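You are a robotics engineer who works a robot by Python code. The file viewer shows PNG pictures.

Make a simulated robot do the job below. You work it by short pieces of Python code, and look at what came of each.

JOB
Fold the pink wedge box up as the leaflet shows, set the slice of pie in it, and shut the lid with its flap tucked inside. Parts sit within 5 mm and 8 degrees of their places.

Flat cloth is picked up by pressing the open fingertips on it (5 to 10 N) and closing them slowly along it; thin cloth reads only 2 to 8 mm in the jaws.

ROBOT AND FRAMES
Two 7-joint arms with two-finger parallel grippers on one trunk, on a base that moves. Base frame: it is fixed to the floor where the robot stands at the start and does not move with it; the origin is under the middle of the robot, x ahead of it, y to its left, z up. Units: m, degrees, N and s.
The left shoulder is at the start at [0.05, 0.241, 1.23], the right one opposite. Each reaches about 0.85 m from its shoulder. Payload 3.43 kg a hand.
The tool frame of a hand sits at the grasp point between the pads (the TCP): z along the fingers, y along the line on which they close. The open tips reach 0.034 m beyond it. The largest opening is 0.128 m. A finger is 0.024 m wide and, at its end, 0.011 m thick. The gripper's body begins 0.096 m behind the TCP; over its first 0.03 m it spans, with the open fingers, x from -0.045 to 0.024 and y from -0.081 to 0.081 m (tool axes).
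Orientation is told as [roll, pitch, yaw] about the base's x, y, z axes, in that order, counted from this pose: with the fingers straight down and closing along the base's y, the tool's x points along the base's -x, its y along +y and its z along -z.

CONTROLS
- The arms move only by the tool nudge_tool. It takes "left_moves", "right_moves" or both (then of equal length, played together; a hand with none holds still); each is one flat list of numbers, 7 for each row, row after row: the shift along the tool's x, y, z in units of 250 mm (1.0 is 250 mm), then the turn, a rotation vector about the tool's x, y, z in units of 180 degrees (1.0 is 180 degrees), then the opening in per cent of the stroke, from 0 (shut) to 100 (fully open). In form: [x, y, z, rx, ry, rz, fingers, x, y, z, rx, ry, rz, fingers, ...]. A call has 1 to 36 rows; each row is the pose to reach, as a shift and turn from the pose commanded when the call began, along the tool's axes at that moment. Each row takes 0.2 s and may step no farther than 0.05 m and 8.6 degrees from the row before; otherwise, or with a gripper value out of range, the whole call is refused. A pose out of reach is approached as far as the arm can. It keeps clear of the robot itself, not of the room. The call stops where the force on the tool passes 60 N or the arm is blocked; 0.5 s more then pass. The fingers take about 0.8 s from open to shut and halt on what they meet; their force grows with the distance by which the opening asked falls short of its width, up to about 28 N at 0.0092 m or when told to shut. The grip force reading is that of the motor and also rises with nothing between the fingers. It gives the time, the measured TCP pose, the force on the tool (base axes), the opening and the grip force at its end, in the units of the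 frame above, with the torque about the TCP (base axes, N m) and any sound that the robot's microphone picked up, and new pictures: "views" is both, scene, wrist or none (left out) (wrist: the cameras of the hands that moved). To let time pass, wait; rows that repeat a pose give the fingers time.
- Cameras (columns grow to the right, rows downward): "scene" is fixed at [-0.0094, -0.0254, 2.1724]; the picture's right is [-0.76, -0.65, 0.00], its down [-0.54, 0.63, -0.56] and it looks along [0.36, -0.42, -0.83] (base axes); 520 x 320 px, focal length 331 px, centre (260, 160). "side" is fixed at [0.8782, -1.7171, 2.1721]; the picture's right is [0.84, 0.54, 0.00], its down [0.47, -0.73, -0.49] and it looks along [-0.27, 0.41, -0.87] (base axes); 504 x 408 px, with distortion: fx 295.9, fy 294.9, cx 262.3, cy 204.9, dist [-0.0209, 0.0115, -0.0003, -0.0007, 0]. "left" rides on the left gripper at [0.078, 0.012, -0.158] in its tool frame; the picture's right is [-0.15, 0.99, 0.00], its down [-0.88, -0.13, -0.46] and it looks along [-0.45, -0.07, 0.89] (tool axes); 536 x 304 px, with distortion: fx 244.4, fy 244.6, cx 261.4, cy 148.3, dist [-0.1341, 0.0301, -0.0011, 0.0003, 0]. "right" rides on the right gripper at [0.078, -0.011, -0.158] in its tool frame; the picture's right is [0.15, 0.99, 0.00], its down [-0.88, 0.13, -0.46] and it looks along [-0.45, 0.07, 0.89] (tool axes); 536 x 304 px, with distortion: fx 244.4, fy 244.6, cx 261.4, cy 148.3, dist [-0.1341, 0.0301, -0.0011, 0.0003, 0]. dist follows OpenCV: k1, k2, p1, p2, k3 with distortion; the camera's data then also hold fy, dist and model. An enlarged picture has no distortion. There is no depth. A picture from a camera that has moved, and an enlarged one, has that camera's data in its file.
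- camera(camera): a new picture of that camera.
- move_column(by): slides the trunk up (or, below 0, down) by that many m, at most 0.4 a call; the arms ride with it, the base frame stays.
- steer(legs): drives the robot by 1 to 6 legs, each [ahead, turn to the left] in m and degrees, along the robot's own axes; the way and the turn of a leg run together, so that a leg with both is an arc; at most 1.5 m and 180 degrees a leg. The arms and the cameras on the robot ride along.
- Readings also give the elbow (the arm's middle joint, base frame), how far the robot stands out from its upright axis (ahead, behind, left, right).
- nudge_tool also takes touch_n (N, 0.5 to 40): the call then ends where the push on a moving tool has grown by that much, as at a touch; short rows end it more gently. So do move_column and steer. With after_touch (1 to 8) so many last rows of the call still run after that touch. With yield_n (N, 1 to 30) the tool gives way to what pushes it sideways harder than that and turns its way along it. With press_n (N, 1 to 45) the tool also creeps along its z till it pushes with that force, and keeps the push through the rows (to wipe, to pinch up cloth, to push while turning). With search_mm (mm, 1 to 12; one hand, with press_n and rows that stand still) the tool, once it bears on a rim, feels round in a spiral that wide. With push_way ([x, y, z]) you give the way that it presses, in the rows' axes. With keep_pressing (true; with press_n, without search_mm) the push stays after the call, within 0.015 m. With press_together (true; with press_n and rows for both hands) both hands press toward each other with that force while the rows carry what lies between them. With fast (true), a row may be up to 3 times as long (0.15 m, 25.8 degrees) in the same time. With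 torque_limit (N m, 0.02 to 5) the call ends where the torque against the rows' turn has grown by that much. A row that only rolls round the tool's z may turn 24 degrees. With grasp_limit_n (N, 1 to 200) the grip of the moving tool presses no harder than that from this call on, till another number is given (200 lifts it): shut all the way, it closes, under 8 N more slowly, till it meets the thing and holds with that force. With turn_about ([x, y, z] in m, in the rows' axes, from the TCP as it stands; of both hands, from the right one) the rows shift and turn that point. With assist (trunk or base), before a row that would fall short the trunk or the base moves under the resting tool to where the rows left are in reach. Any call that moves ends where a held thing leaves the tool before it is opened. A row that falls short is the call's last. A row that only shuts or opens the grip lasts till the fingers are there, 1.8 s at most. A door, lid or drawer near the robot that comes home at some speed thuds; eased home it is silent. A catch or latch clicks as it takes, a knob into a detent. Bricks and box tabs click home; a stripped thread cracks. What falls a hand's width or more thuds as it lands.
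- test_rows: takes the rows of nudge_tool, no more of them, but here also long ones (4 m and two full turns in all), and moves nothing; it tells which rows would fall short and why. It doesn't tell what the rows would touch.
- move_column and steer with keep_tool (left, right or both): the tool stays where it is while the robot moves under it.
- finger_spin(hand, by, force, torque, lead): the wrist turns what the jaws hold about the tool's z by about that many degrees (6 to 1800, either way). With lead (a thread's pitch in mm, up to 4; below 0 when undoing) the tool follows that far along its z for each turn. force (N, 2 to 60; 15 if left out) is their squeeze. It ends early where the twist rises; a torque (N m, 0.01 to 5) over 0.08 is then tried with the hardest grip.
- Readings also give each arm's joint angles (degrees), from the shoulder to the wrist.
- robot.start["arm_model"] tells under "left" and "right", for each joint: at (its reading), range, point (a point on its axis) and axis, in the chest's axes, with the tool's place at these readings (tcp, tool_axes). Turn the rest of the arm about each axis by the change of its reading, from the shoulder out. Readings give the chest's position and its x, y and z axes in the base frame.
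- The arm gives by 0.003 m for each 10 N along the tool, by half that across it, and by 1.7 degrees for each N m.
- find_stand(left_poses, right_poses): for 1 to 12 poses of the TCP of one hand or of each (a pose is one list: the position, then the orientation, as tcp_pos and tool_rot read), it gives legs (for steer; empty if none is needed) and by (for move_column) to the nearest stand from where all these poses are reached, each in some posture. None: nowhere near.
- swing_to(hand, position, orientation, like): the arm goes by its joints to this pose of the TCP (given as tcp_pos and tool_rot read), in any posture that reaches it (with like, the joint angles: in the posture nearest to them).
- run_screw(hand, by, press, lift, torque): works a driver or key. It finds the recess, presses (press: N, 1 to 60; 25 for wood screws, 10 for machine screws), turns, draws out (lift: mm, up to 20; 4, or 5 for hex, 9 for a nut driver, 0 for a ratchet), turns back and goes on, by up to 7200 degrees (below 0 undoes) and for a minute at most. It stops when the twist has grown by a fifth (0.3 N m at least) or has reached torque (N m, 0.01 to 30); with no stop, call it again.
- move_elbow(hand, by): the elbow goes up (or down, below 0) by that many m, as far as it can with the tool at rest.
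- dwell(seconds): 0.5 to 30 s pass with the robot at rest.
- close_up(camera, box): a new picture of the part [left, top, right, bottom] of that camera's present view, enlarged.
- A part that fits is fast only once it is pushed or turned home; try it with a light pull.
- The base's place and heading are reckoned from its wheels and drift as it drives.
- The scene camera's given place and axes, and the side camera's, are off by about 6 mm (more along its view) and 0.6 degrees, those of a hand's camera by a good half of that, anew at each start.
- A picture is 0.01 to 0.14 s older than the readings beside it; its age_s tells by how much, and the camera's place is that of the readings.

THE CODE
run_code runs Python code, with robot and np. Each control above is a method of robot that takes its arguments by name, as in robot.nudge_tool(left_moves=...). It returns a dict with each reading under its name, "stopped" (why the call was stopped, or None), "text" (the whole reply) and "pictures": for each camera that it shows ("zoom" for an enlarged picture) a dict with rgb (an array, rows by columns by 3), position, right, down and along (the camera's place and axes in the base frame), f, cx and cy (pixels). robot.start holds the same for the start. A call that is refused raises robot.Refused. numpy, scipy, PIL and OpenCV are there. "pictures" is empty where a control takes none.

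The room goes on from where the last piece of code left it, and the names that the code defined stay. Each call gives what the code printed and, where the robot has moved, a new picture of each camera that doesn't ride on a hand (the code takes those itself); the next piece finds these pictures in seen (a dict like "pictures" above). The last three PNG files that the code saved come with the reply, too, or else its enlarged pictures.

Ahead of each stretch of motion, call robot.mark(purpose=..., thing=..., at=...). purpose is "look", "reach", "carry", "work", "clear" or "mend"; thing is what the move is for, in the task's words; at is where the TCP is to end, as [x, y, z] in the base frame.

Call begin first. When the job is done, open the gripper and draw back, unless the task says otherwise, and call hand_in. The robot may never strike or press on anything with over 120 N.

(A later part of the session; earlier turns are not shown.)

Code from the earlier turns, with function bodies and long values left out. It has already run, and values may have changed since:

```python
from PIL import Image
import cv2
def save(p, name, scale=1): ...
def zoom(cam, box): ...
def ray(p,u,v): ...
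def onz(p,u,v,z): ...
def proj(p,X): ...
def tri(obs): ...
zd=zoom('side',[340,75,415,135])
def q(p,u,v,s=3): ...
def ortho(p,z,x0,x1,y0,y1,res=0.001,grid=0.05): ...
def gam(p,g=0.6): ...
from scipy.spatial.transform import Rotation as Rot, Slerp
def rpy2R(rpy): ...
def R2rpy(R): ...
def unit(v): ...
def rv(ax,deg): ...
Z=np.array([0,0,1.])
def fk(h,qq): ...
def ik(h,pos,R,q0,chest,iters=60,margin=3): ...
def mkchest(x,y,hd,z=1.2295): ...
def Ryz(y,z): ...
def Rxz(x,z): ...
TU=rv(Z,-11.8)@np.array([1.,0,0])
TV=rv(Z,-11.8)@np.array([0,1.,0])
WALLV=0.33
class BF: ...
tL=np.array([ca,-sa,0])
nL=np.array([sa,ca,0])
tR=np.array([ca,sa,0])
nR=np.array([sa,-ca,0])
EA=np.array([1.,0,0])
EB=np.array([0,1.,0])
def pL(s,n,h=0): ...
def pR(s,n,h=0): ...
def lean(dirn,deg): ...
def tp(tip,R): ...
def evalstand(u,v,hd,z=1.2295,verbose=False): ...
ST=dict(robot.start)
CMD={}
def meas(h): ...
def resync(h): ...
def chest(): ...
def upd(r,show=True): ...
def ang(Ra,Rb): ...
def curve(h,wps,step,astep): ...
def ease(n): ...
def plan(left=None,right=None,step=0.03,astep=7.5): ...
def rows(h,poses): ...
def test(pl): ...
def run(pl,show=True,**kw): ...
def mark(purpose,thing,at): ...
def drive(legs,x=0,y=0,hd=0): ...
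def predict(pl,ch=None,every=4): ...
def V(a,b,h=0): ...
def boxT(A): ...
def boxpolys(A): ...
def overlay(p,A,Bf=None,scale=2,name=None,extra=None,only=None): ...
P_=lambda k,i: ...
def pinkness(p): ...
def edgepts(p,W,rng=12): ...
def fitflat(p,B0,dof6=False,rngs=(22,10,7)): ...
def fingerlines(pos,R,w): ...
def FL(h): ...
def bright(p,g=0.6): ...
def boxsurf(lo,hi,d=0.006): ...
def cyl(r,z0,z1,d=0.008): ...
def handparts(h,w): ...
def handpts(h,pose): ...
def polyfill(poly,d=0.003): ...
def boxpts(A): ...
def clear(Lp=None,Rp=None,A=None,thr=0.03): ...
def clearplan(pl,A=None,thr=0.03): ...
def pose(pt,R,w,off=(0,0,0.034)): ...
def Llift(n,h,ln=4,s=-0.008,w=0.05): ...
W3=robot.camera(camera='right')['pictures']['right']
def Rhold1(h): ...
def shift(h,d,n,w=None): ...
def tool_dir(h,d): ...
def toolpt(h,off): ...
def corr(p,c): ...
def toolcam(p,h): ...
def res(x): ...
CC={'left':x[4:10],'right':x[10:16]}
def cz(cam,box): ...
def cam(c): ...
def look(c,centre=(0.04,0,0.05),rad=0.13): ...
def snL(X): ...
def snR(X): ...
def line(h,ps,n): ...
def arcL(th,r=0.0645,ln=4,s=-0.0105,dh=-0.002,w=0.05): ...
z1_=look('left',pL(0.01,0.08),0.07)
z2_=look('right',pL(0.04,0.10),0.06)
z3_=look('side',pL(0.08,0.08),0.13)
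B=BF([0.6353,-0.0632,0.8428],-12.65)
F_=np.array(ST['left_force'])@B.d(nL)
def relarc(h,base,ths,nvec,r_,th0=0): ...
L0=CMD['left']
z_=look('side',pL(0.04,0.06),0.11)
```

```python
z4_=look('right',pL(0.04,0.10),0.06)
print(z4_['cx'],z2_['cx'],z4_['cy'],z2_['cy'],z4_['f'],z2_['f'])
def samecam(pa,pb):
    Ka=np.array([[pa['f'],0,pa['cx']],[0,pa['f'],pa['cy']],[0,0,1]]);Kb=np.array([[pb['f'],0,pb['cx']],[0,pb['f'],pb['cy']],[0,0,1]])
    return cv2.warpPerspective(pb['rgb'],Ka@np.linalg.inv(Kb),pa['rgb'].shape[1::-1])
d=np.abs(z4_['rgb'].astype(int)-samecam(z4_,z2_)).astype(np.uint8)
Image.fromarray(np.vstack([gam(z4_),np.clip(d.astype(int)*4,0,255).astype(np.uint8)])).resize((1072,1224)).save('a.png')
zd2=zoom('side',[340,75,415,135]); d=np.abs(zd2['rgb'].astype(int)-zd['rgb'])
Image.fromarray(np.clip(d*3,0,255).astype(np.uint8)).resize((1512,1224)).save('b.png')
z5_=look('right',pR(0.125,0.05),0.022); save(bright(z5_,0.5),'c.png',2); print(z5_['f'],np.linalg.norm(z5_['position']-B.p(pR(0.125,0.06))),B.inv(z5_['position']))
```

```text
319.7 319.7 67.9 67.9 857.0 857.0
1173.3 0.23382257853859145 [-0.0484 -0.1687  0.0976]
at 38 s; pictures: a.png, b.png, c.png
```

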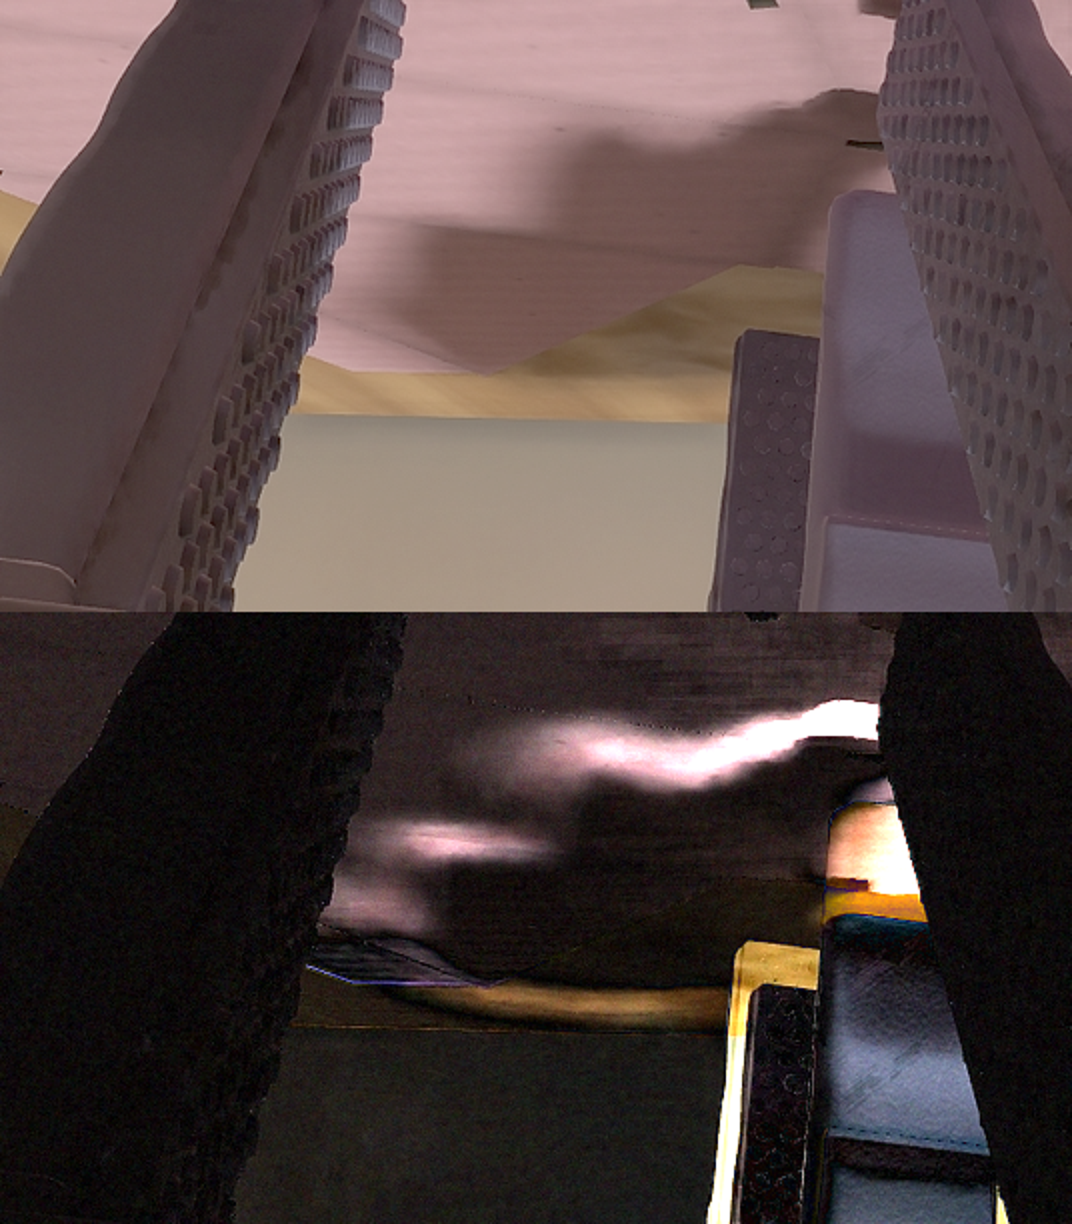

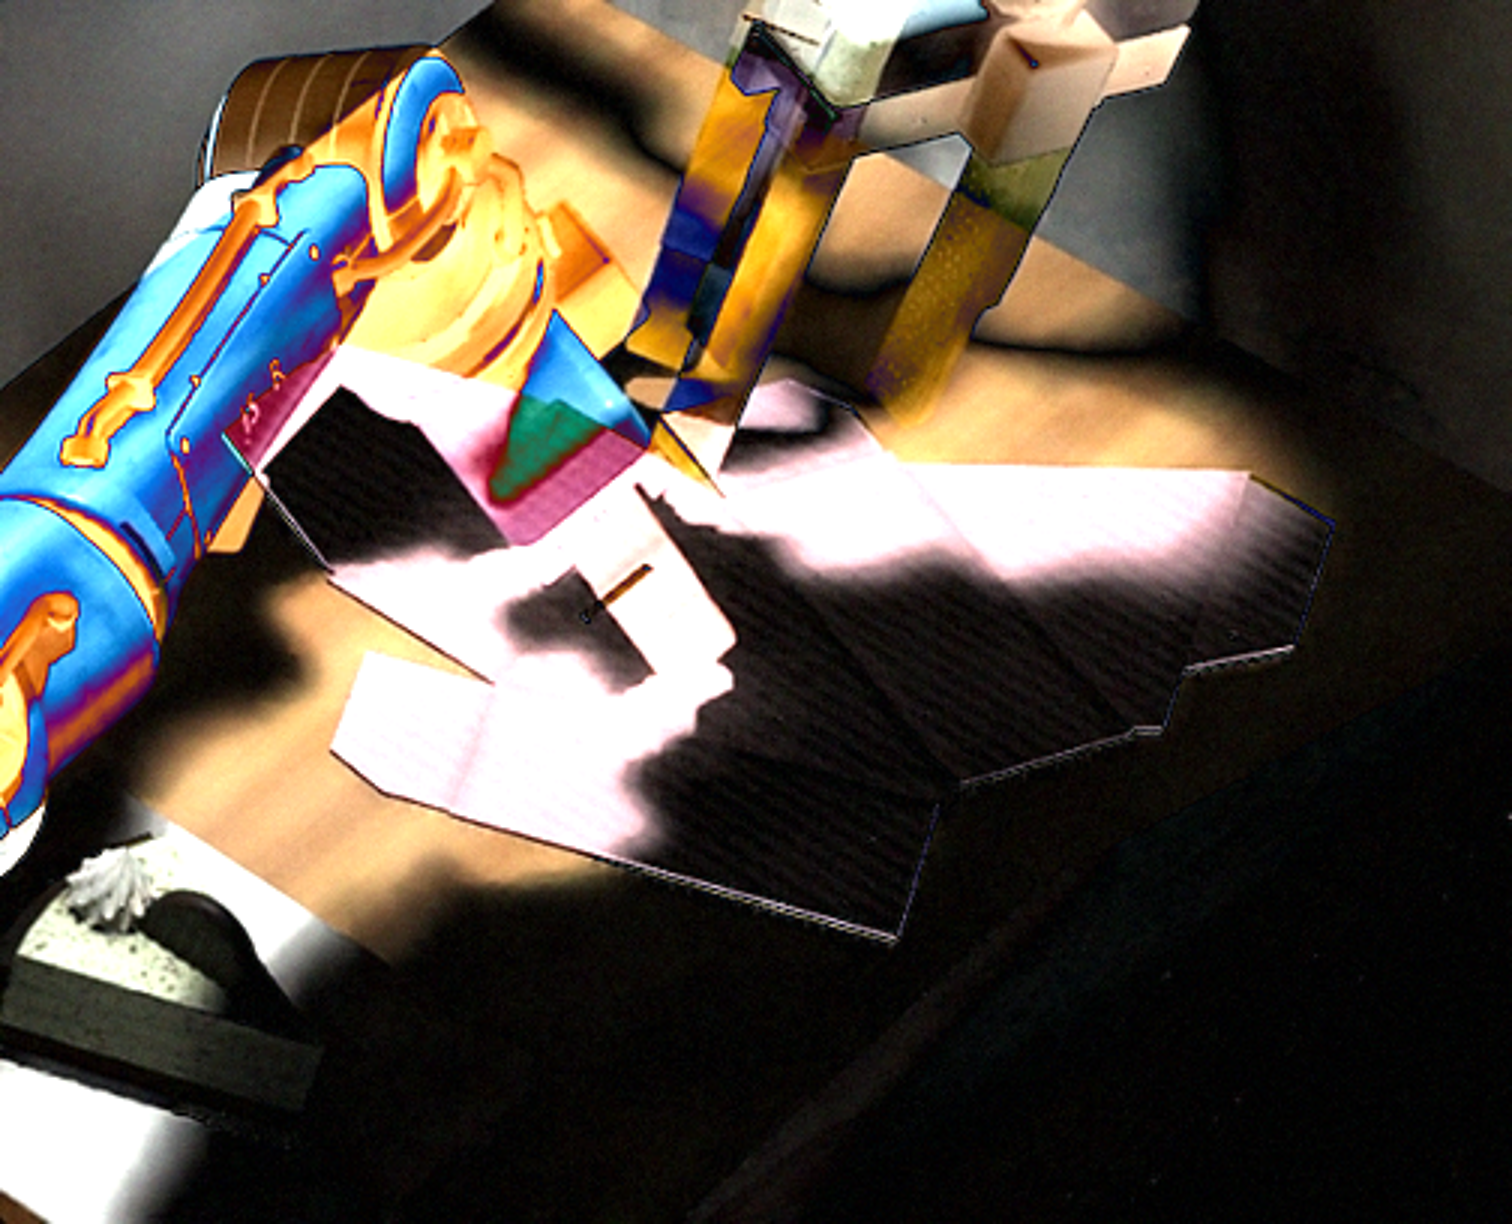

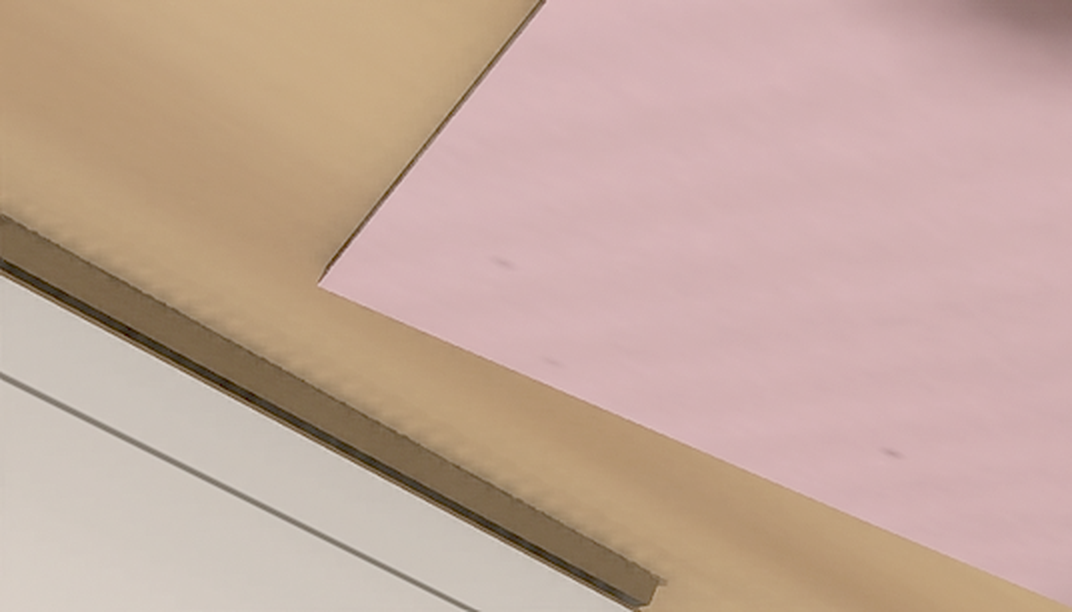

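```python
mark('mend','left side wall of the box',Llift(0.0625,0.002,1.7,-0.0075,0.07)[0])
r=run(line('left',Llift(0.0655,0.002,1.7,-0.0075,0.07),3),show=False)
r=run(shift('left',[0,0,-0.008],6),touch_n=3.0); print(snL(toolpt('left',(0,0.035,0.034))),snL(toolpt('left',(0,-0.035,0.034))))
r=run(shift('left',B.d(-nL)*0.008,8),touch_n=3.5); print(snL(toolpt('left',(0,0.035,0.034))))
za=look('left',pL(0,0.06),0.02)
F_=np.array(ST['left_force'])@B.d(nL); print('push',F_)
zb=look('right',pL(0.04,0.10),0.06)
save(bright(za,0.5),'a.png',2)
```

```text
>> left joints allow a turn about the tool's z of: [160.0, -130.0]
>> stops so far: 1
>> stopped in row 6 (left hand): the force on the tool changed by as much as was asked; the commanded pose now lies on the row's line, as far along as the tool got
l tip(box mm) [ 6.5 95.8 -1.6] err [0. 0. 0.] F(box) [-0.7 -0.9  1.3] M [ 0.01 -0.01  0.07] w 0.0701 0.0 q [  54.   -3.  -34.   55.   28. -104.  -25.] elb [0.37 0.08 1.06]
r tip(box mm) [11.3 -1.4  7.6] err [0.1 0.3 0. ] F(box) [-0.5 -2.3  9.1] M [ 0.03 -0.03 -0.03] w 0.0561 0.1 q [ 49.  33. -76. 110.  28. -61.  45.] elb [ 0.53 -0.51  1.06]
t 40.1 elbow-wall 0.115 chest z 1.2279 stopped stopped in row 6 (left hand): the force on the tool changed by as much as was asked; the commanded pose now lies on the row's line, as far along as the tool got
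[-7.6 68.1 -2.6] [-7.1 -1.9 -0.5]
>> left joints allow a turn about the tool's z of: [160.0, -120.0]
>> stops so far: 1
>> stopped in row 8 (left hand): the force on the tool changed by as much as was asked; the commanded pose now lies on the row's line, as far along as the tool got
l tip(box mm) [ 3.2 91.4 -2.3] err [0. 0. 0.] F(box) [0.6 1.9 1.4] M [ 0.06 -0.05  0.02] w 0.0706 1.0 q [  53.   -3.  -34.   57.   28. -105.  -24.] elb [0.37 0.08 1.06]
r tip(box mm) [11.3 -1.4  7.6] err [0.1 0.3 0. ] F(box) [-0.3 -1.8  9.2] M [0.04 0.02 0.  ] w 0.0561 0.0 q [ 49.  33. -76. 110.  28. -61.  45.] elb [ 0.53 -0.51  1.06]
t 42.3 elbow-wall 0.114 chest z 1.2279 stopped stopped in row 8 (left hand): the force on the tool changed by as much as was asked; the commanded pose now lies on the row's line, as far along as the tool got
[-8.9 62.7 -3.3]
push 1.962609426428418
at 42 s; pictures: scene, side, a.png
```

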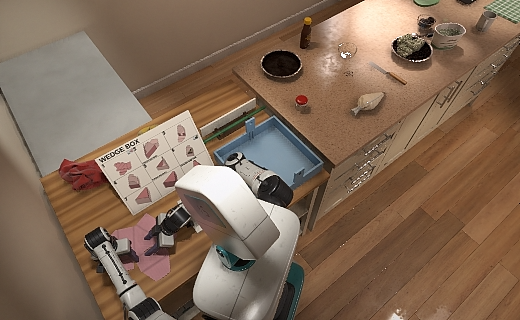

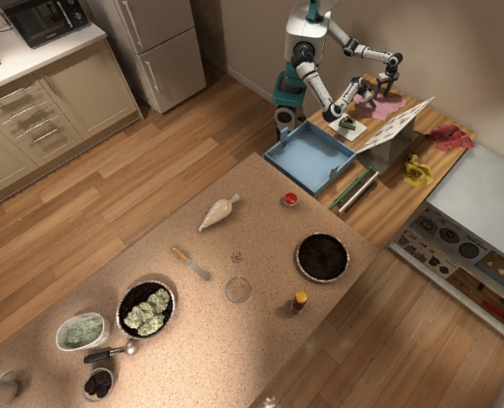

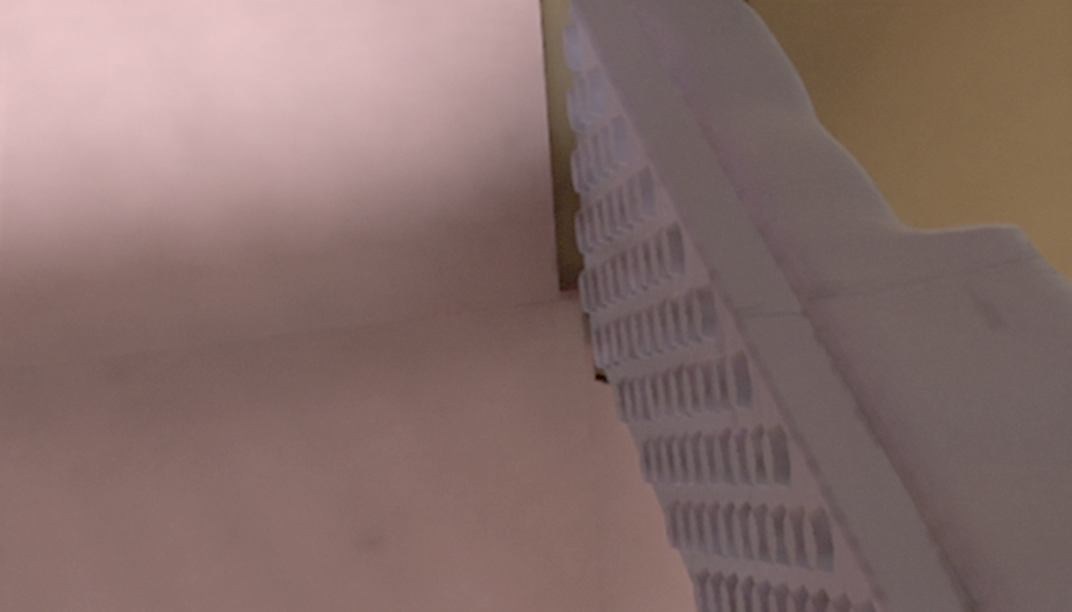

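```python
mark('work','left side wall of the box',CMD['left'][0]+0.004*Z)
r=run(shift('left',B.d(-nL)*0.0004+0.004*Z,3)); print(snL(toolpt('left',(0,0.035,0.034))))
zb2=look('right',pL(0.04,0.10),0.06); za=look('left',pL(0,0.06),0.02)
Image.fromarray(np.vstack([gam(zb),gam(zb2)])).resize((1072,1224)).save('b.png')
save(bright(za,0.5),'a.png',2)
z_=look('side',pL(0.04,0.06),0.11); save(bright(z_),'c.png',2)
```

```text
>> left joints allow a turn about the tool's z of: [160.0, -120.0]
>> stops so far: 1
l tip(box mm) [ 3.5 90.7  2.7] err [ 0.4 -0.4  1. ] F(box) [ 0.5  1.2 -0.9] M [0.09 0.   0.03] w 0.0707 1.0 q [  53.   -3.  -34.   57.   28. -105.  -24.] elb [0.38 0.08 1.06]
r tip(box mm) [11.3 -1.3  7.6] err [0.1 0.4 0. ] F(box) [-0.2 -3.1  8.5] M [ 0.01 -0.01  0.02] w 0.0561 0.0 q [ 49.  33. -76. 110.  28. -61.  45.] elb [ 0.53 -0.51  1.06]
t 43.3 elbow-wall 0.115 chest z 1.2279 stopped None
[-8.3 62.2  1.7]
at 43 s; pictures: scene, side, b.png, a.png, c.png
```

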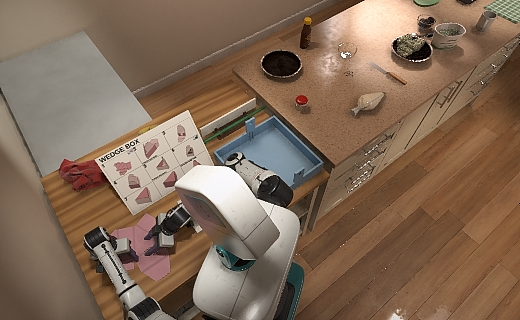

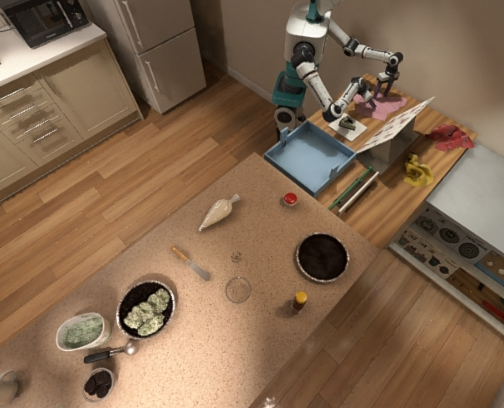

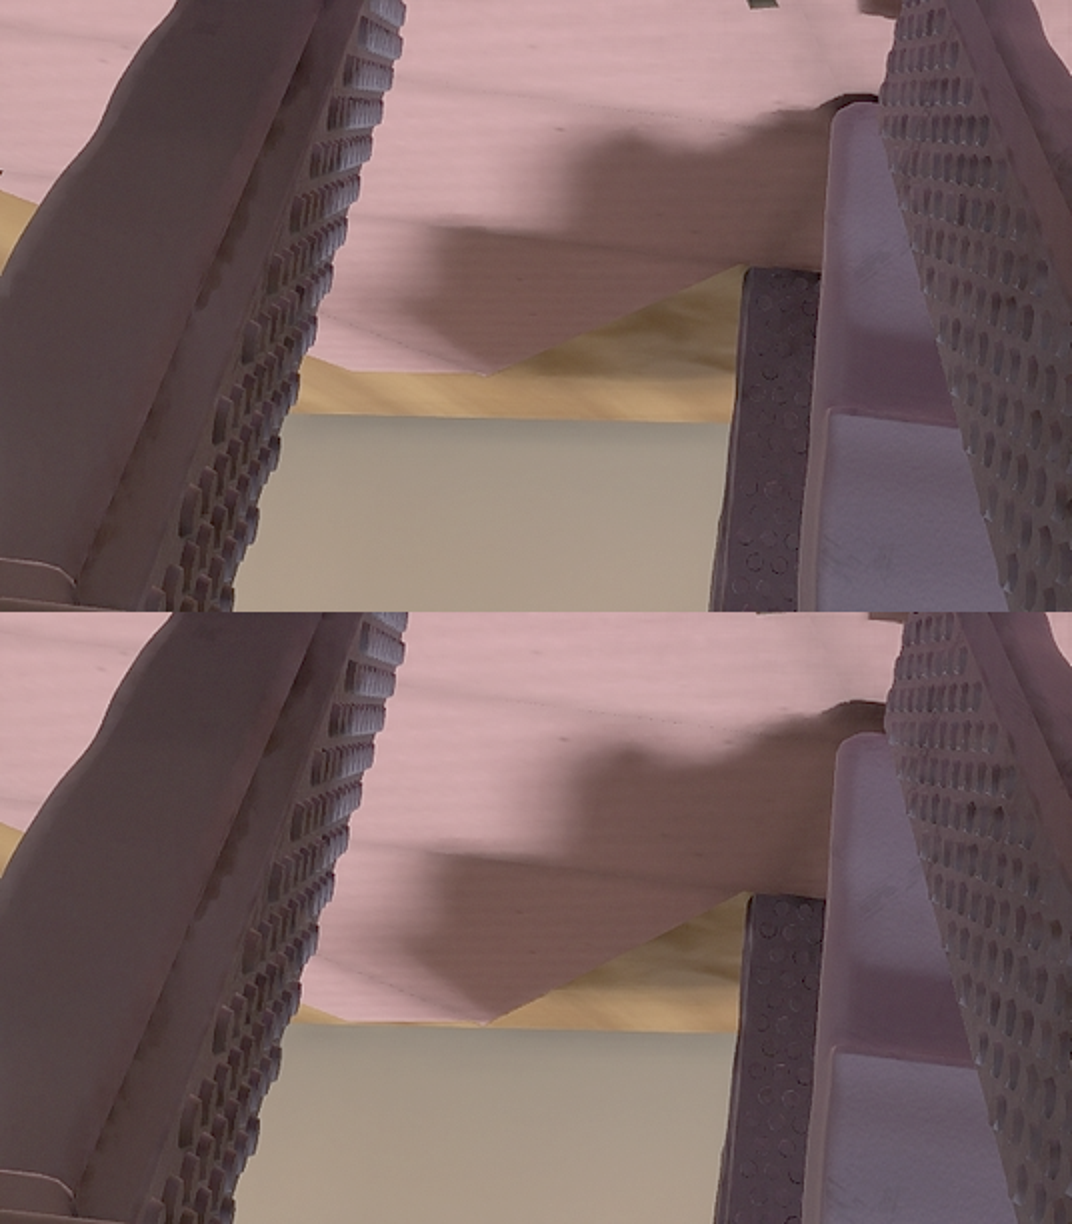

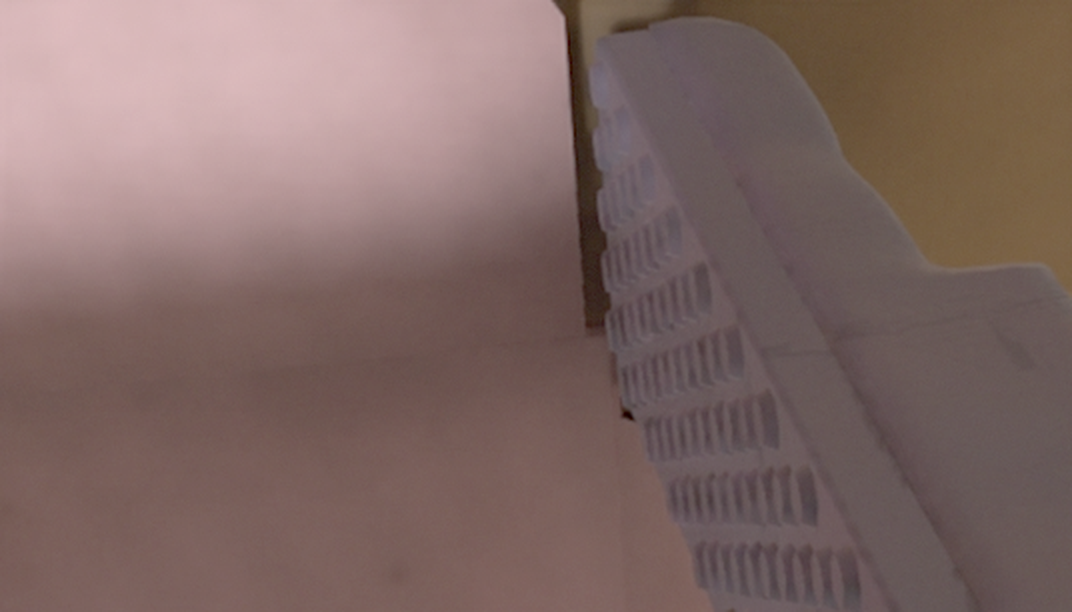

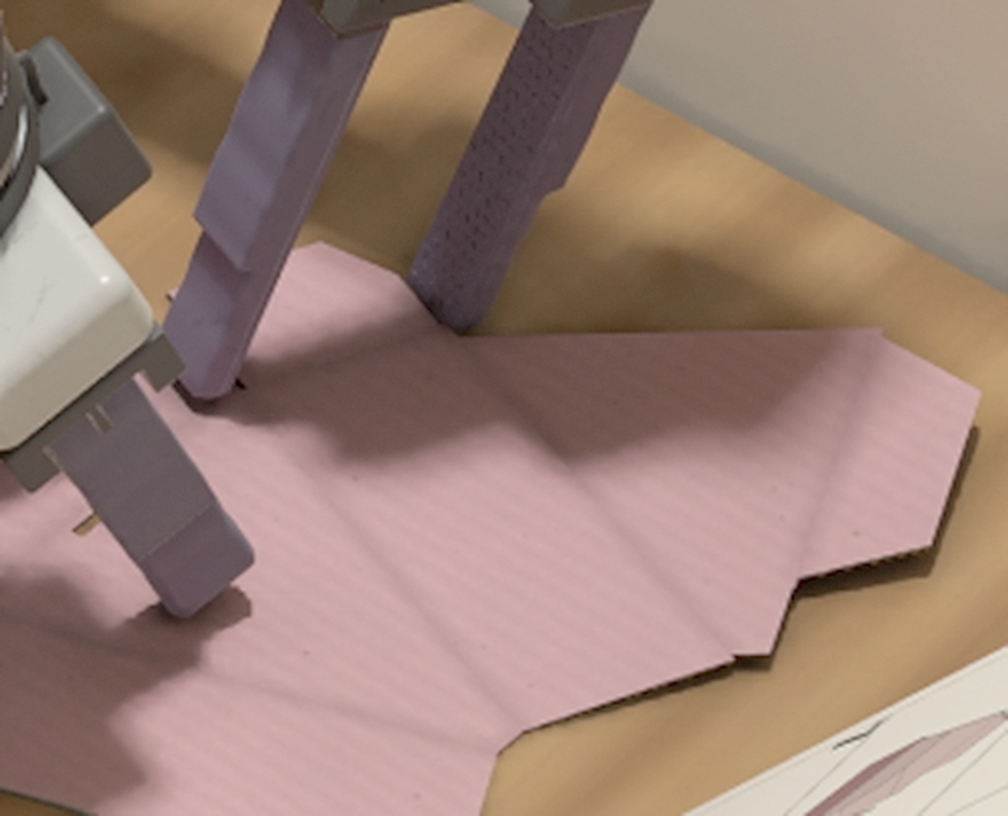

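```python
def lift(h,nvec,r_,th0,ths,dls,sg=1):
    "carry the contact point along the arc and lean the hand outward by dls about it"
    p0,R_,w=CMD[h]; off=np.array([0,sg*(w/2+0.0003),0.033]); c0=p0+R_@off; t0=np.radians(th0); out=[]; n_=B.d(nvec)
    for t,dl in zip(ths,dls):
        c=c0+n_*r_*(np.cos(np.radians(t))-np.cos(t0))+Z*r_*(np.sin(np.radians(t))-np.sin(t0))
        Rn=rv(np.cross(Z,n_),dl)@R_; out.append((c-Rn@off,Rn,w))
    return {h:out}
pl=lift('left',nL,0.0635,3.5,[3.8,4.3,5,5.8,6.8,8,9.2,10],[0.7,2,3.8,5.8,8,10,12,13])
clearplan(pl,None,0.06)
mark('work','left side wall of the box',pl['left'][-1][0])
r=run(pl,press_n=2.5,push_way=tool_dir('left',B.d(-nL)-0.1*Z)); print(snL(toolpt('left',(0,0.035,0.034))))
za=look('left',pL(0,0.06,0.01),0.02); save(bright(za,0.5),'a.png',2)
z_=look('side',pL(0.04,0.06),0.11); overlay(bright(z_),dict(wL=10),None,2,'c.png');
```

```text
{'Lf+-table': (3, 0), 'Lf--table': (6, 0), 'Rf+-table': (2, 0), 'Rf--table': (2, 0), 'Rcam-pie': (48, 0), 'Lf--Rf+': (27, 0), 'Lbody-room': (51, 7), 'Lcam-room': (50, 7)}
>> left joints allow a turn about the tool's z of: [140.0, -210.0]
>> stops so far: 1
l tip(box mm) [ 0.8 83.7 18.9] err [0. 0. 0.] F(box) [ 0.9 -0.1 -0.9] M [ 0.03  0.01 -0.03] w 0.0702 0.1 q [  61.   -5.  -28.   40.   35. -106.  -31.] elb [0.39 0.08 1.09]
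r tip(box mm) [11.3 -1.3  7.6] err [0.1 0.4 0. ] F(box) [ 0.2 -2.4  9.1] M [ 0.02 -0.01 -0.03] w 0.0561 0.0 q [ 49.  33. -76. 110.  28. -61.  45.] elb [ 0.53 -0.51  1.06]
t 45.2 elbow-wall 0.111 chest z 1.2279 stopped None
[-7.8 53.6  9.9]
at 45 s; pictures: scene, side, a.png, c.png
```

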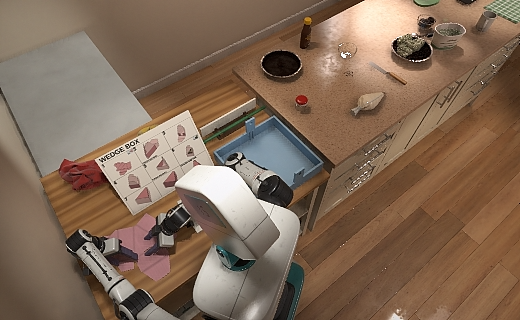

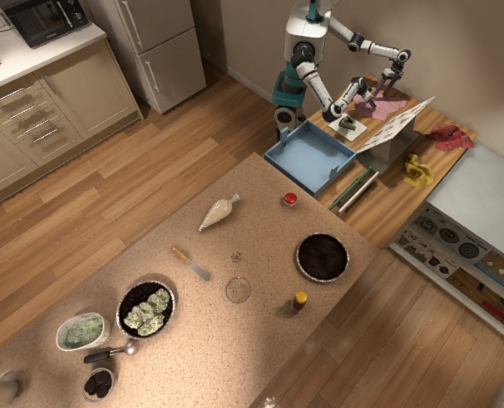

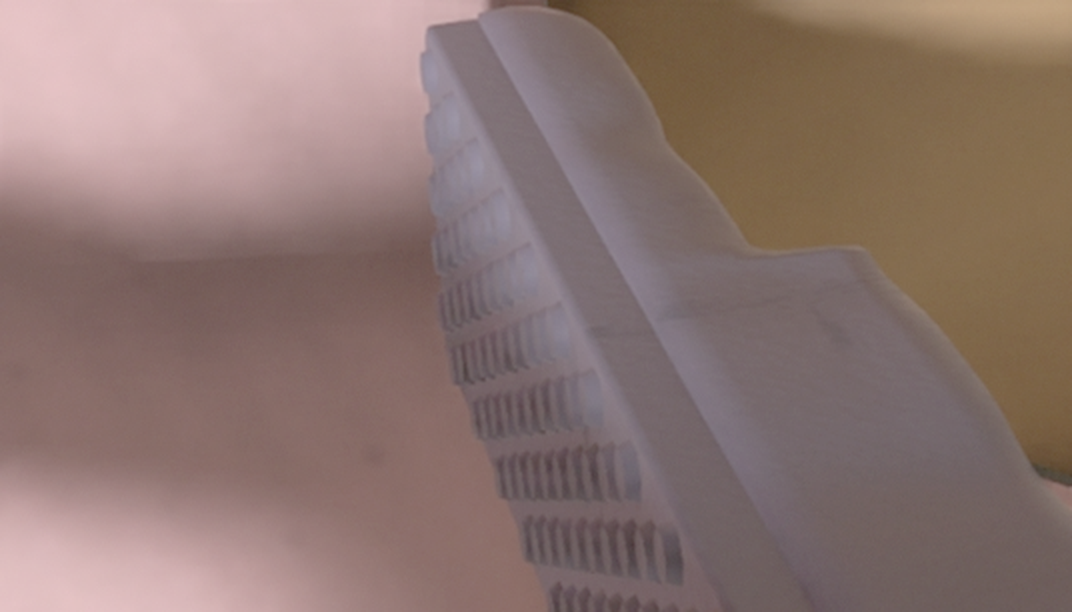

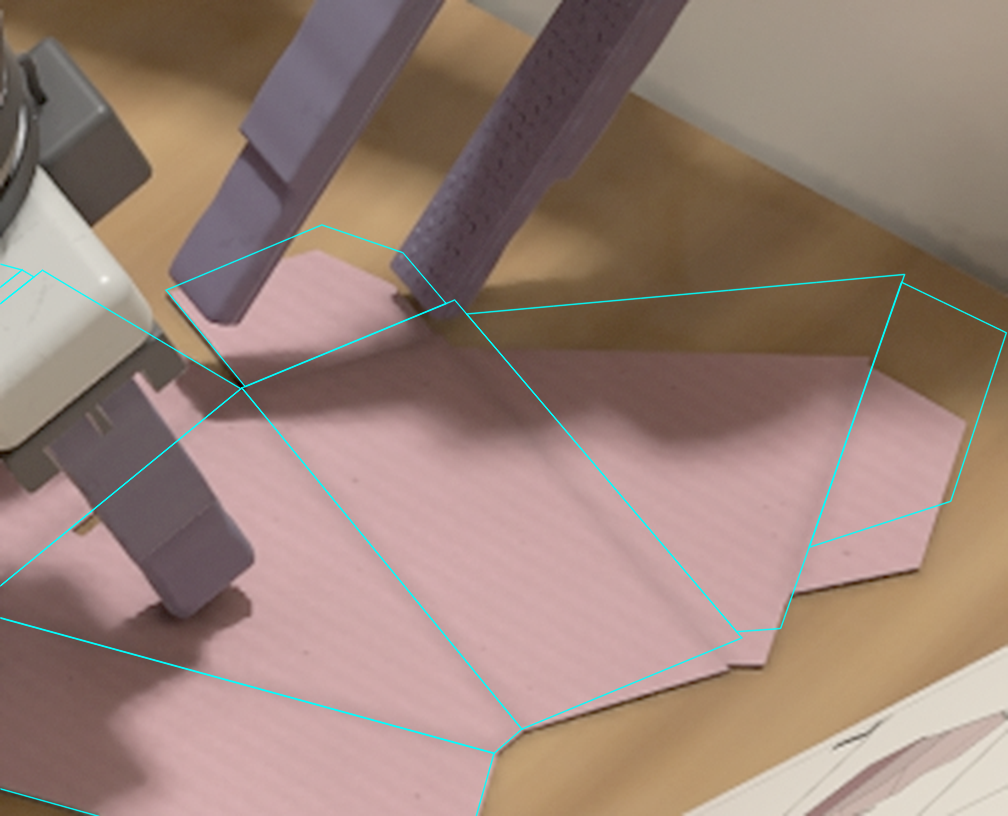

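```python
def ramp(pt,nvec,lam,mode,w=0.0,up=0.0):
    "fingertip edge at pt, hand leaning lam toward nvec; mode: which face looks at the card"
    z=lean(nvec,lam)
    if mode=='pad+': R=Ryz(nvec,z); off=(0,w/2,0.034-up)
    if mode=='pad-': R=Ryz(-np.array(nvec),z); off=(0,-w/2,0.034-up)
    if mode=='x-': R=Rxz(nvec,z); off=(-0.012,0,0.034-up)
    if mode=='x+': R=Rxz(-np.array(nvec),z); off=(0.012,0,0.034-up)
    return pose(pt,R,w,off)
def Rhold2(h): return pose(pL(0.105,-0.027,h),Rxz(-nL,lean(-nL,40)),0.002,(0.012,0,0.034))
def Lhold(h,a=0.043,ln=35,b=0.0): return pose(V(a,b,h),Rxz(-EA,lean(-EA,ln)),0.002,(0.012,0,0.034))
Bnow=B; print(B.O@TU,B.O@TV)
for uv in ((1352,10),(1253,525)): print(onz(*q(corr(W3,CC['right']),*uv),0.841)@np.c_[TU,TV])
def evald(d,v0,u1):
    global B
    cp,cR=chest(); ch=(cp-d*cR[:,0],cR); K={'left':[],'right':[]}
    B=BF(0.405*TU+v0*TV+0.8428*Z,-11.8)
    K['left']+=[ramp(pL(-0.015,0.064),nL,20,'pad+',0.04,0.018),ramp(pL(-0.01,-0.02,0.045),nL,0,'pad+',0.03),Lhold(0)]
    K['right']+=[Rhold2(0),ramp(pR(-0.015,0.064),nR,25,'x-',0,0.018),ramp(pR(0.04,-0.02,0.045),nR,0,'x-')]
    B=BF(u1*TU+v0*TV+0.8428*Z,-11.8)
    K['left']+=[Lhold(0),ramp(V(-0.135,0),-EA,30,'x-',0,0.018),ramp(V(0,0,0.05),-EA,30,'x-'),ramp(V(0.05,0,0.08),-EA,20,'x-'),pose(V(0,0,0.03),Ryz(EA,-Z),0.05)]
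    K['right']+=[pose(pR(0.10,0,0),Ryz(-nR,lean(tR,20)),0),pose(B.inv([0.59,-0.342,0.86]),Ryz(EB,-Z),0),pose(V(0.05,0,0.08),Ryz(EB,-Z),0)]
    B=Bnow; print(d,v0,u1)
    for h in K:
        qq=ST[h+'_joint angles']; s=''; last=CMD[h]
        for ps in K[h]:
            sl=Slerp([0,1],Rot.from_matrix([last[1],ps[1]]))
            for f in (0.25,0.5,0.75,1): qq,e,P=ik(h,last[0]+(ps[0]-last[0])*f,sl(f).as_matrix(),qq,ch)
            last=ps
            s+=' [%s J2=%.0f J4=%.0f%s]'%('ok' if e<1e-3 else 'X%.0f'%(e*1000),qq[1],qq[3],' w%.0f'%(1000*(WALLV-0.06-P[3]@TV)) if h=='left' else '')
        print('  ',h[0],s)
for a in [(0,0,0.54),(0.06,0,0.54),(0.1,-0.02,0.54),(0.13,-0.04,0.54),(0.16,-0.04,0.53)]: evald(*a)
```

```text
0.6347986025566996 0.0680519227653509
[ 0.4385 -0.091 ]
[0.4329 0.3089]
0 0 0.54
   l  [ok J2=31 J4=109 w22] [ok J2=29 J4=134 w-3] [ok J2=34 J4=140 w17] [ok J2=20 J4=115 w47] [X6 J2=38 J4=141 w15] [ok J2=22 J4=128 w35] [ok J2=11 J4=111 w62] [ok J2=10 J4=97 w50]
   r  [ok J2=32 J4=133] [X9 J2=52 J4=141] [ok J2=13 J4=119] [ok J2=16 J4=66] [ok J2=61 J4=121] [ok J2=19 J4=98]
0.06 0 0.54
   l  [ok J2=26 J4=95 w56] [ok J2=28 J4=123 w32] [ok J2=33 J4=132 w53] [ok J2=16 J4=104 w89] [ok J2=38 J4=135 w47] [ok J2=20 J4=118 w72] [ok J2=8 J4=99 w100] [ok J2=7 J4=83 w94]
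   r  [ok J2=32 J4=125] [ok J2=52 J4=134] [ok J2=14 J4=109] [ok J2=4 J4=37] [ok J2=54 J4=108] [ok J2=16 J4=82]
0.1 -0.02 0.54
   l  [X101 J2=-7 J4=5 w165] [X186 J2=-20 J4=5 w241] [X245 J2=-20 J4=5 w244] [X153 J2=-20 J4=5 w243] [X259 J2=-20 J4=5 w249] [X187 J2=-20 J4=5 w240] [X131 J2=-20 J4=5 w238] [X97 J2=-20 J4=5 w240]
   r  [ok J2=35 J4=122] [ok J2=54 J4=130] [ok J2=17 J4=106] [X3 J2=-8 J4=8] [X131 J2=4 J4=5] [X76 J2=-18 J4=5]
0.13 -0.04 0.54
   l  [X86 J2=-8 J4=5 w188] [X169 J2=-20 J4=5 w256] [X228 J2=-20 J4=5 w260] [X137 J2=-20 J4=5 w259] [X243 J2=-20 J4=5 w264] [X172 J2=-20 J4=5 w255] [X118 J2=-20 J4=5 w253] [X89 J2=-20 J4=5 w255]
   r  [ok J2=37 J4=120] [ok J2=56 J4=127] [ok J2=20 J4=104] [X20 J2=-5 J4=11] [ok J2=46 J4=90] [ok J2=16 J4=71]
0.16 -0.04 0.53
   l  [X65 J2=-8 J4=5 w200] [X148 J2=-20 J4=5 w271] [X208 J2=-20 J4=5 w275] [X122 J2=-20 J4=5 w274] [X230 J2=-20 J4=5 w278] [X157 J2=-20 J4=5 w271] [X102 J2=-20 J4=5 w269] [X74 J2=-20 J4=5 w271]
   r  [ok J2=36 J4=114] [ok J2=54 J4=121] [ok J2=19 J4=98] [X30 J2=-3 J4=15] [ok J2=41 J4=81] [ok J2=13 J4=63]
at 45 s; pictures: none, as the robot has not moved
```

```python
p0,R_,w=CMD['right']
pl=plan(right=[(p0+0.009*Z+B.d(tL)*0.004,R_,w),Rhold2(0.012)],left=[(CMD['left'][0]+0.025*Z-0.03*TU,CMD['left'][1],0.04)],step=0.015)
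clearplan(pl,{},0.03)
mark('mend','pink wedge box',pl['right'][-1][0])
r=run(pl,show=False)
r=robot.steer(legs=[[-0.08,0]],keep_tool='right'); ST.update({k:v for k,v in r.items() if k!='pictures'})
for h in CMD: resync(h)
upd(r); print(ST['robot x, y, heading'])
a_=cam('left'); b_=cam('right')
fa=fitflat(a_,B,rngs=(12,8,7)); fb=fitflat(b_,B,rngs=(12,8,7))
overlay(a_,{},fa[0],2,'a.png'); overlay(b_,{},fb[0],2,'b.png');
```

```text
{'Lf+-table': (11, 0), 'Lf+-wL': (9, 0), 'Lf+-eL': (9, 0), 'Lf+-lid': (10, 0), 'Lf--base': (29, 0), 'Lf--back': (29, 0), 'Rf+-table': (7, 0), 'Rf+-base': (11, 2), 'Rf+-back': (5, 0), 'Rf--table': (7, 0), 'Rf--base': (5, 0), 'Rf--wR': (14, 2), 'Lf--Rf+': (23, 1), 'Rf+-wR': (23, 7), 'Rf+-wL': (27, 7), 'Rf--wL': (27, 7)}
>> stops so far: 1
l tip(box mm) [-93.8  40.5  40.8] err [0. 0. 0.] F(box) [ 0.4 -0.7  0.4] M [-0.04 -0.01  0.02] w 0.0411 0.0 q [  56.   -0.  -28.   57.   38. -115.  -26.] elb [0.3  0.07 1.07]
r tip(box mm) [88.3  4.3 13.1] err [0. 0. 0.] F(box) [0.5 0.7 0.6] M [0.04 0.01 0.01] w 0.0 20.1 q [ 61.  26. -74.  76.  52. -48.  19.] elb [ 0.49 -0.49  1.09]
t 49.5 elbow-wall 0.137 chest z 1.2297 stopped None
[0.0809, -0.2531, 19.8]
n 36 rms 0.25 O [ 0.6359 -0.0635  0.8425] yaw -12.57 tilt [0. 0.]
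n 79 rms 0.38 O [ 0.6382 -0.0653  0.842 ] yaw -12.60 tilt [0. 0.]
at 50 s; pictures: scene, side, a.png, b.png
```

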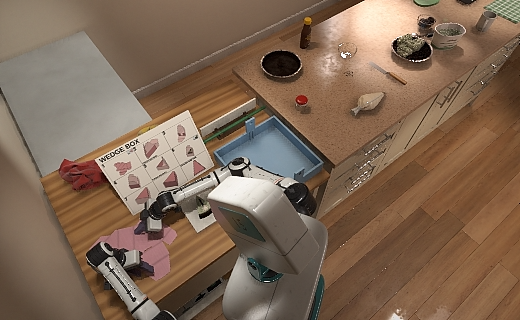

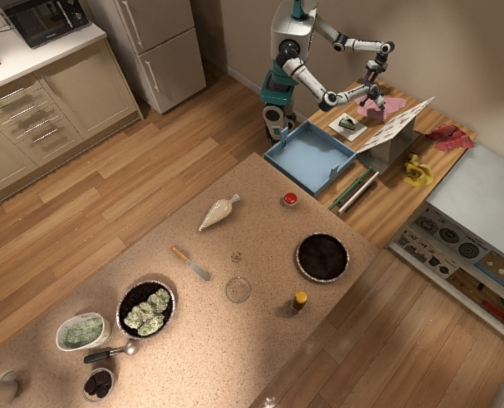

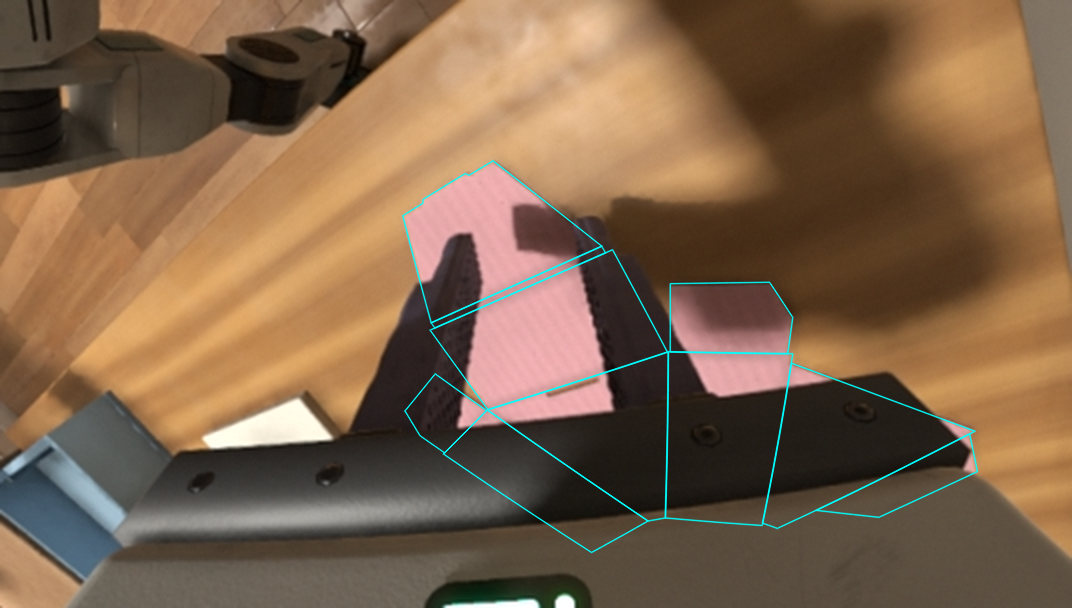

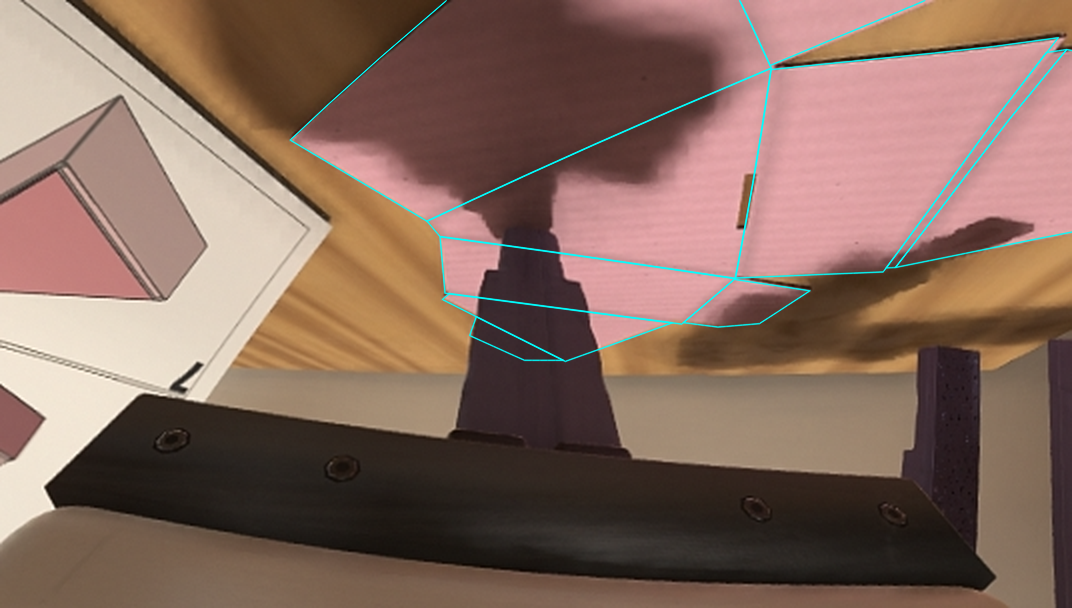

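```python
B=BF([0.637,-0.0644,0.8428],-12.6); ZTAB=0.8405
E=np.array([onz(*q(a_,*uv,2),ZTAB) for uv in ((458,2),(370,72),(200,233),(65,372))]); print(E@np.c_[TU,TV])
UE=0.4365
Bnow=B; Bedge=BF(0.404*TU-0.025*TV+0.8428*Z,-12.6)
B=Bedge; Lpre=ramp(pL(-0.016,0.085,0.035),nL,20,'pad+',0.04,0.018); B=Bnow
pl=plan(left=[Lpre],right=[Rhold2(0.003)]); test(pl); predict({'left':pl['left']})
mark('reach','pink wedge box',Rhold2(0)[0])
r=run(pl,show=False)
r=run(shift('right',[0,0,0],5),press_n=10,push_way=tool_dir('right',-Z),keep_pressing=True)
p0,R_,w=CMD['right']; D=Bedge.O-B.O
pl=plan(right=[(p0+(D@TU)*0.45*TU+(D@TV)*0.25*TV,R_,w),(p0+D,R_,w)],step=0.018); test(pl); predict(pl); clearplan(pl,None,0.05)
```

```text
[[ 0.4348  0.1262]
 [ 0.4339  0.0694]
 [ 0.4363 -0.1108]
 [ 0.4388 -0.4496]]
every row is in reach 7 rows
left 3 [  52.   18.  -45.   79.   65. -112.  -11.] [0.246 0.153 1.055] wall 0.070 err 0.0000
left 6 [  46.   26.  -44.   91.   70. -112.   -7.] [0.206 0.179 1.04 ] wall 0.053 err 0.0000
>> right joints allow a turn about the tool's z of: [200.0, -240.0]
>> stops so far: 1
l tip(box mm) [-222.    28.9   26.7] err [0.2 0.3 1.8] F(box) [ 0.8  0.1 -0.5] M [-0.02  0.02 -0.01] w 0.0411 0.0 q [  46.   26.  -45.   91.   71. -112.   -6.] elb [0.21 0.18 1.05]
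r tip(box mm) [90.1  5.3  6.5] err [0. 0. 0.] F(box) [-0.2 -1.4  9.2] M [-0.01 -0.02  0.  ] w 0.0 20.0 q [ 60.  26. -74.  74.  53. -46.  17.] elb [ 0.48 -0.49  1.09]
t 53.2 elbow-wall 0.049 chest z 1.2298 stopped None
every row is in reach 16 rows
right 3 [ 57.  29. -75.  88.  43. -50.  29.] [ 0.478 -0.507  1.079] wall 0.668 err 0.0000
right 7 [ 52.  31. -75. 103.  33. -58.  40.] [ 0.466 -0.522  1.063] wall 0.685 err 0.0000
right 11 [ 47.  33. -77. 116.  24. -65.  49.] [ 0.45  -0.54   1.048] wall 0.707 err 0.0000
right 15 [ 42.  36. -79. 126.  16. -70.  54.] [ 0.434 -0.558  1.037] wall 0.727 err 0.0001
{'Lf+-table': (16, 0), 'Lf--table': (34, 0), 'Rf+-table': (1, 0), 'Rf--table': (1, 0), 'Rcam-pie': (38, 0)}
at 53 s; pictures: scene, side
```

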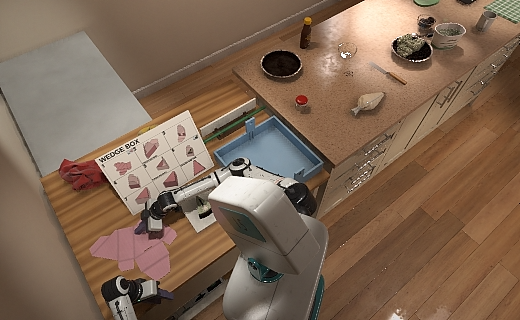

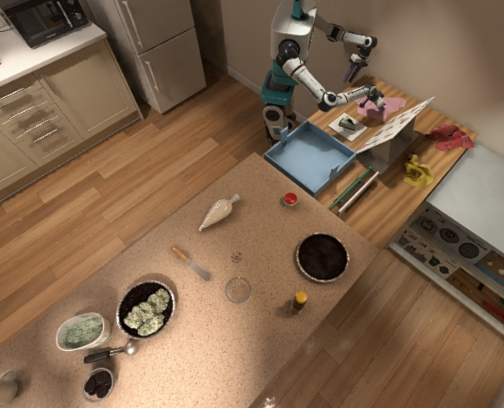

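```python
mark('carry','pink wedge box',pl['right'][-1][0])
r=run(pl,press_n=10,push_way=tool_dir('right',-Z),keep_pressing=True)
B=Bedge
a_=cam('left'); b_=cam('right')
overlay(a_,{},B,2,'a.png'); overlay(b_,{},B,2,'b.png');
```

```text
>> right joints allow a turn about the tool's z of: [150.0, -300.0]
>> stops so far: 1
l tip(box mm) [-221.7   28.8   26.7] err [0.4 0.2 1.8] F(box) [-0.1 -0.3 -0.2] M [0.04 0.02 0.01] w 0.0411 0.0 q [  46.   26.  -45.   91.   71. -112.   -6.] elb [0.21 0.18 1.05]
r tip(box mm) [-139.9  -88.1    6.4] err [0. 0. 0.] F(box) [2.9 2.1 8.6] M [ 0.13 -0.14 -0.01] w 0.0 20.0 q [ 39.  35. -77. 126.  15. -71.  52.] elb [ 0.43 -0.56  1.03]
t 56.8 elbow-wall 0.049 chest z 1.2301 stopped None
at 57 s; pictures: scene, side, a.png, b.png
```

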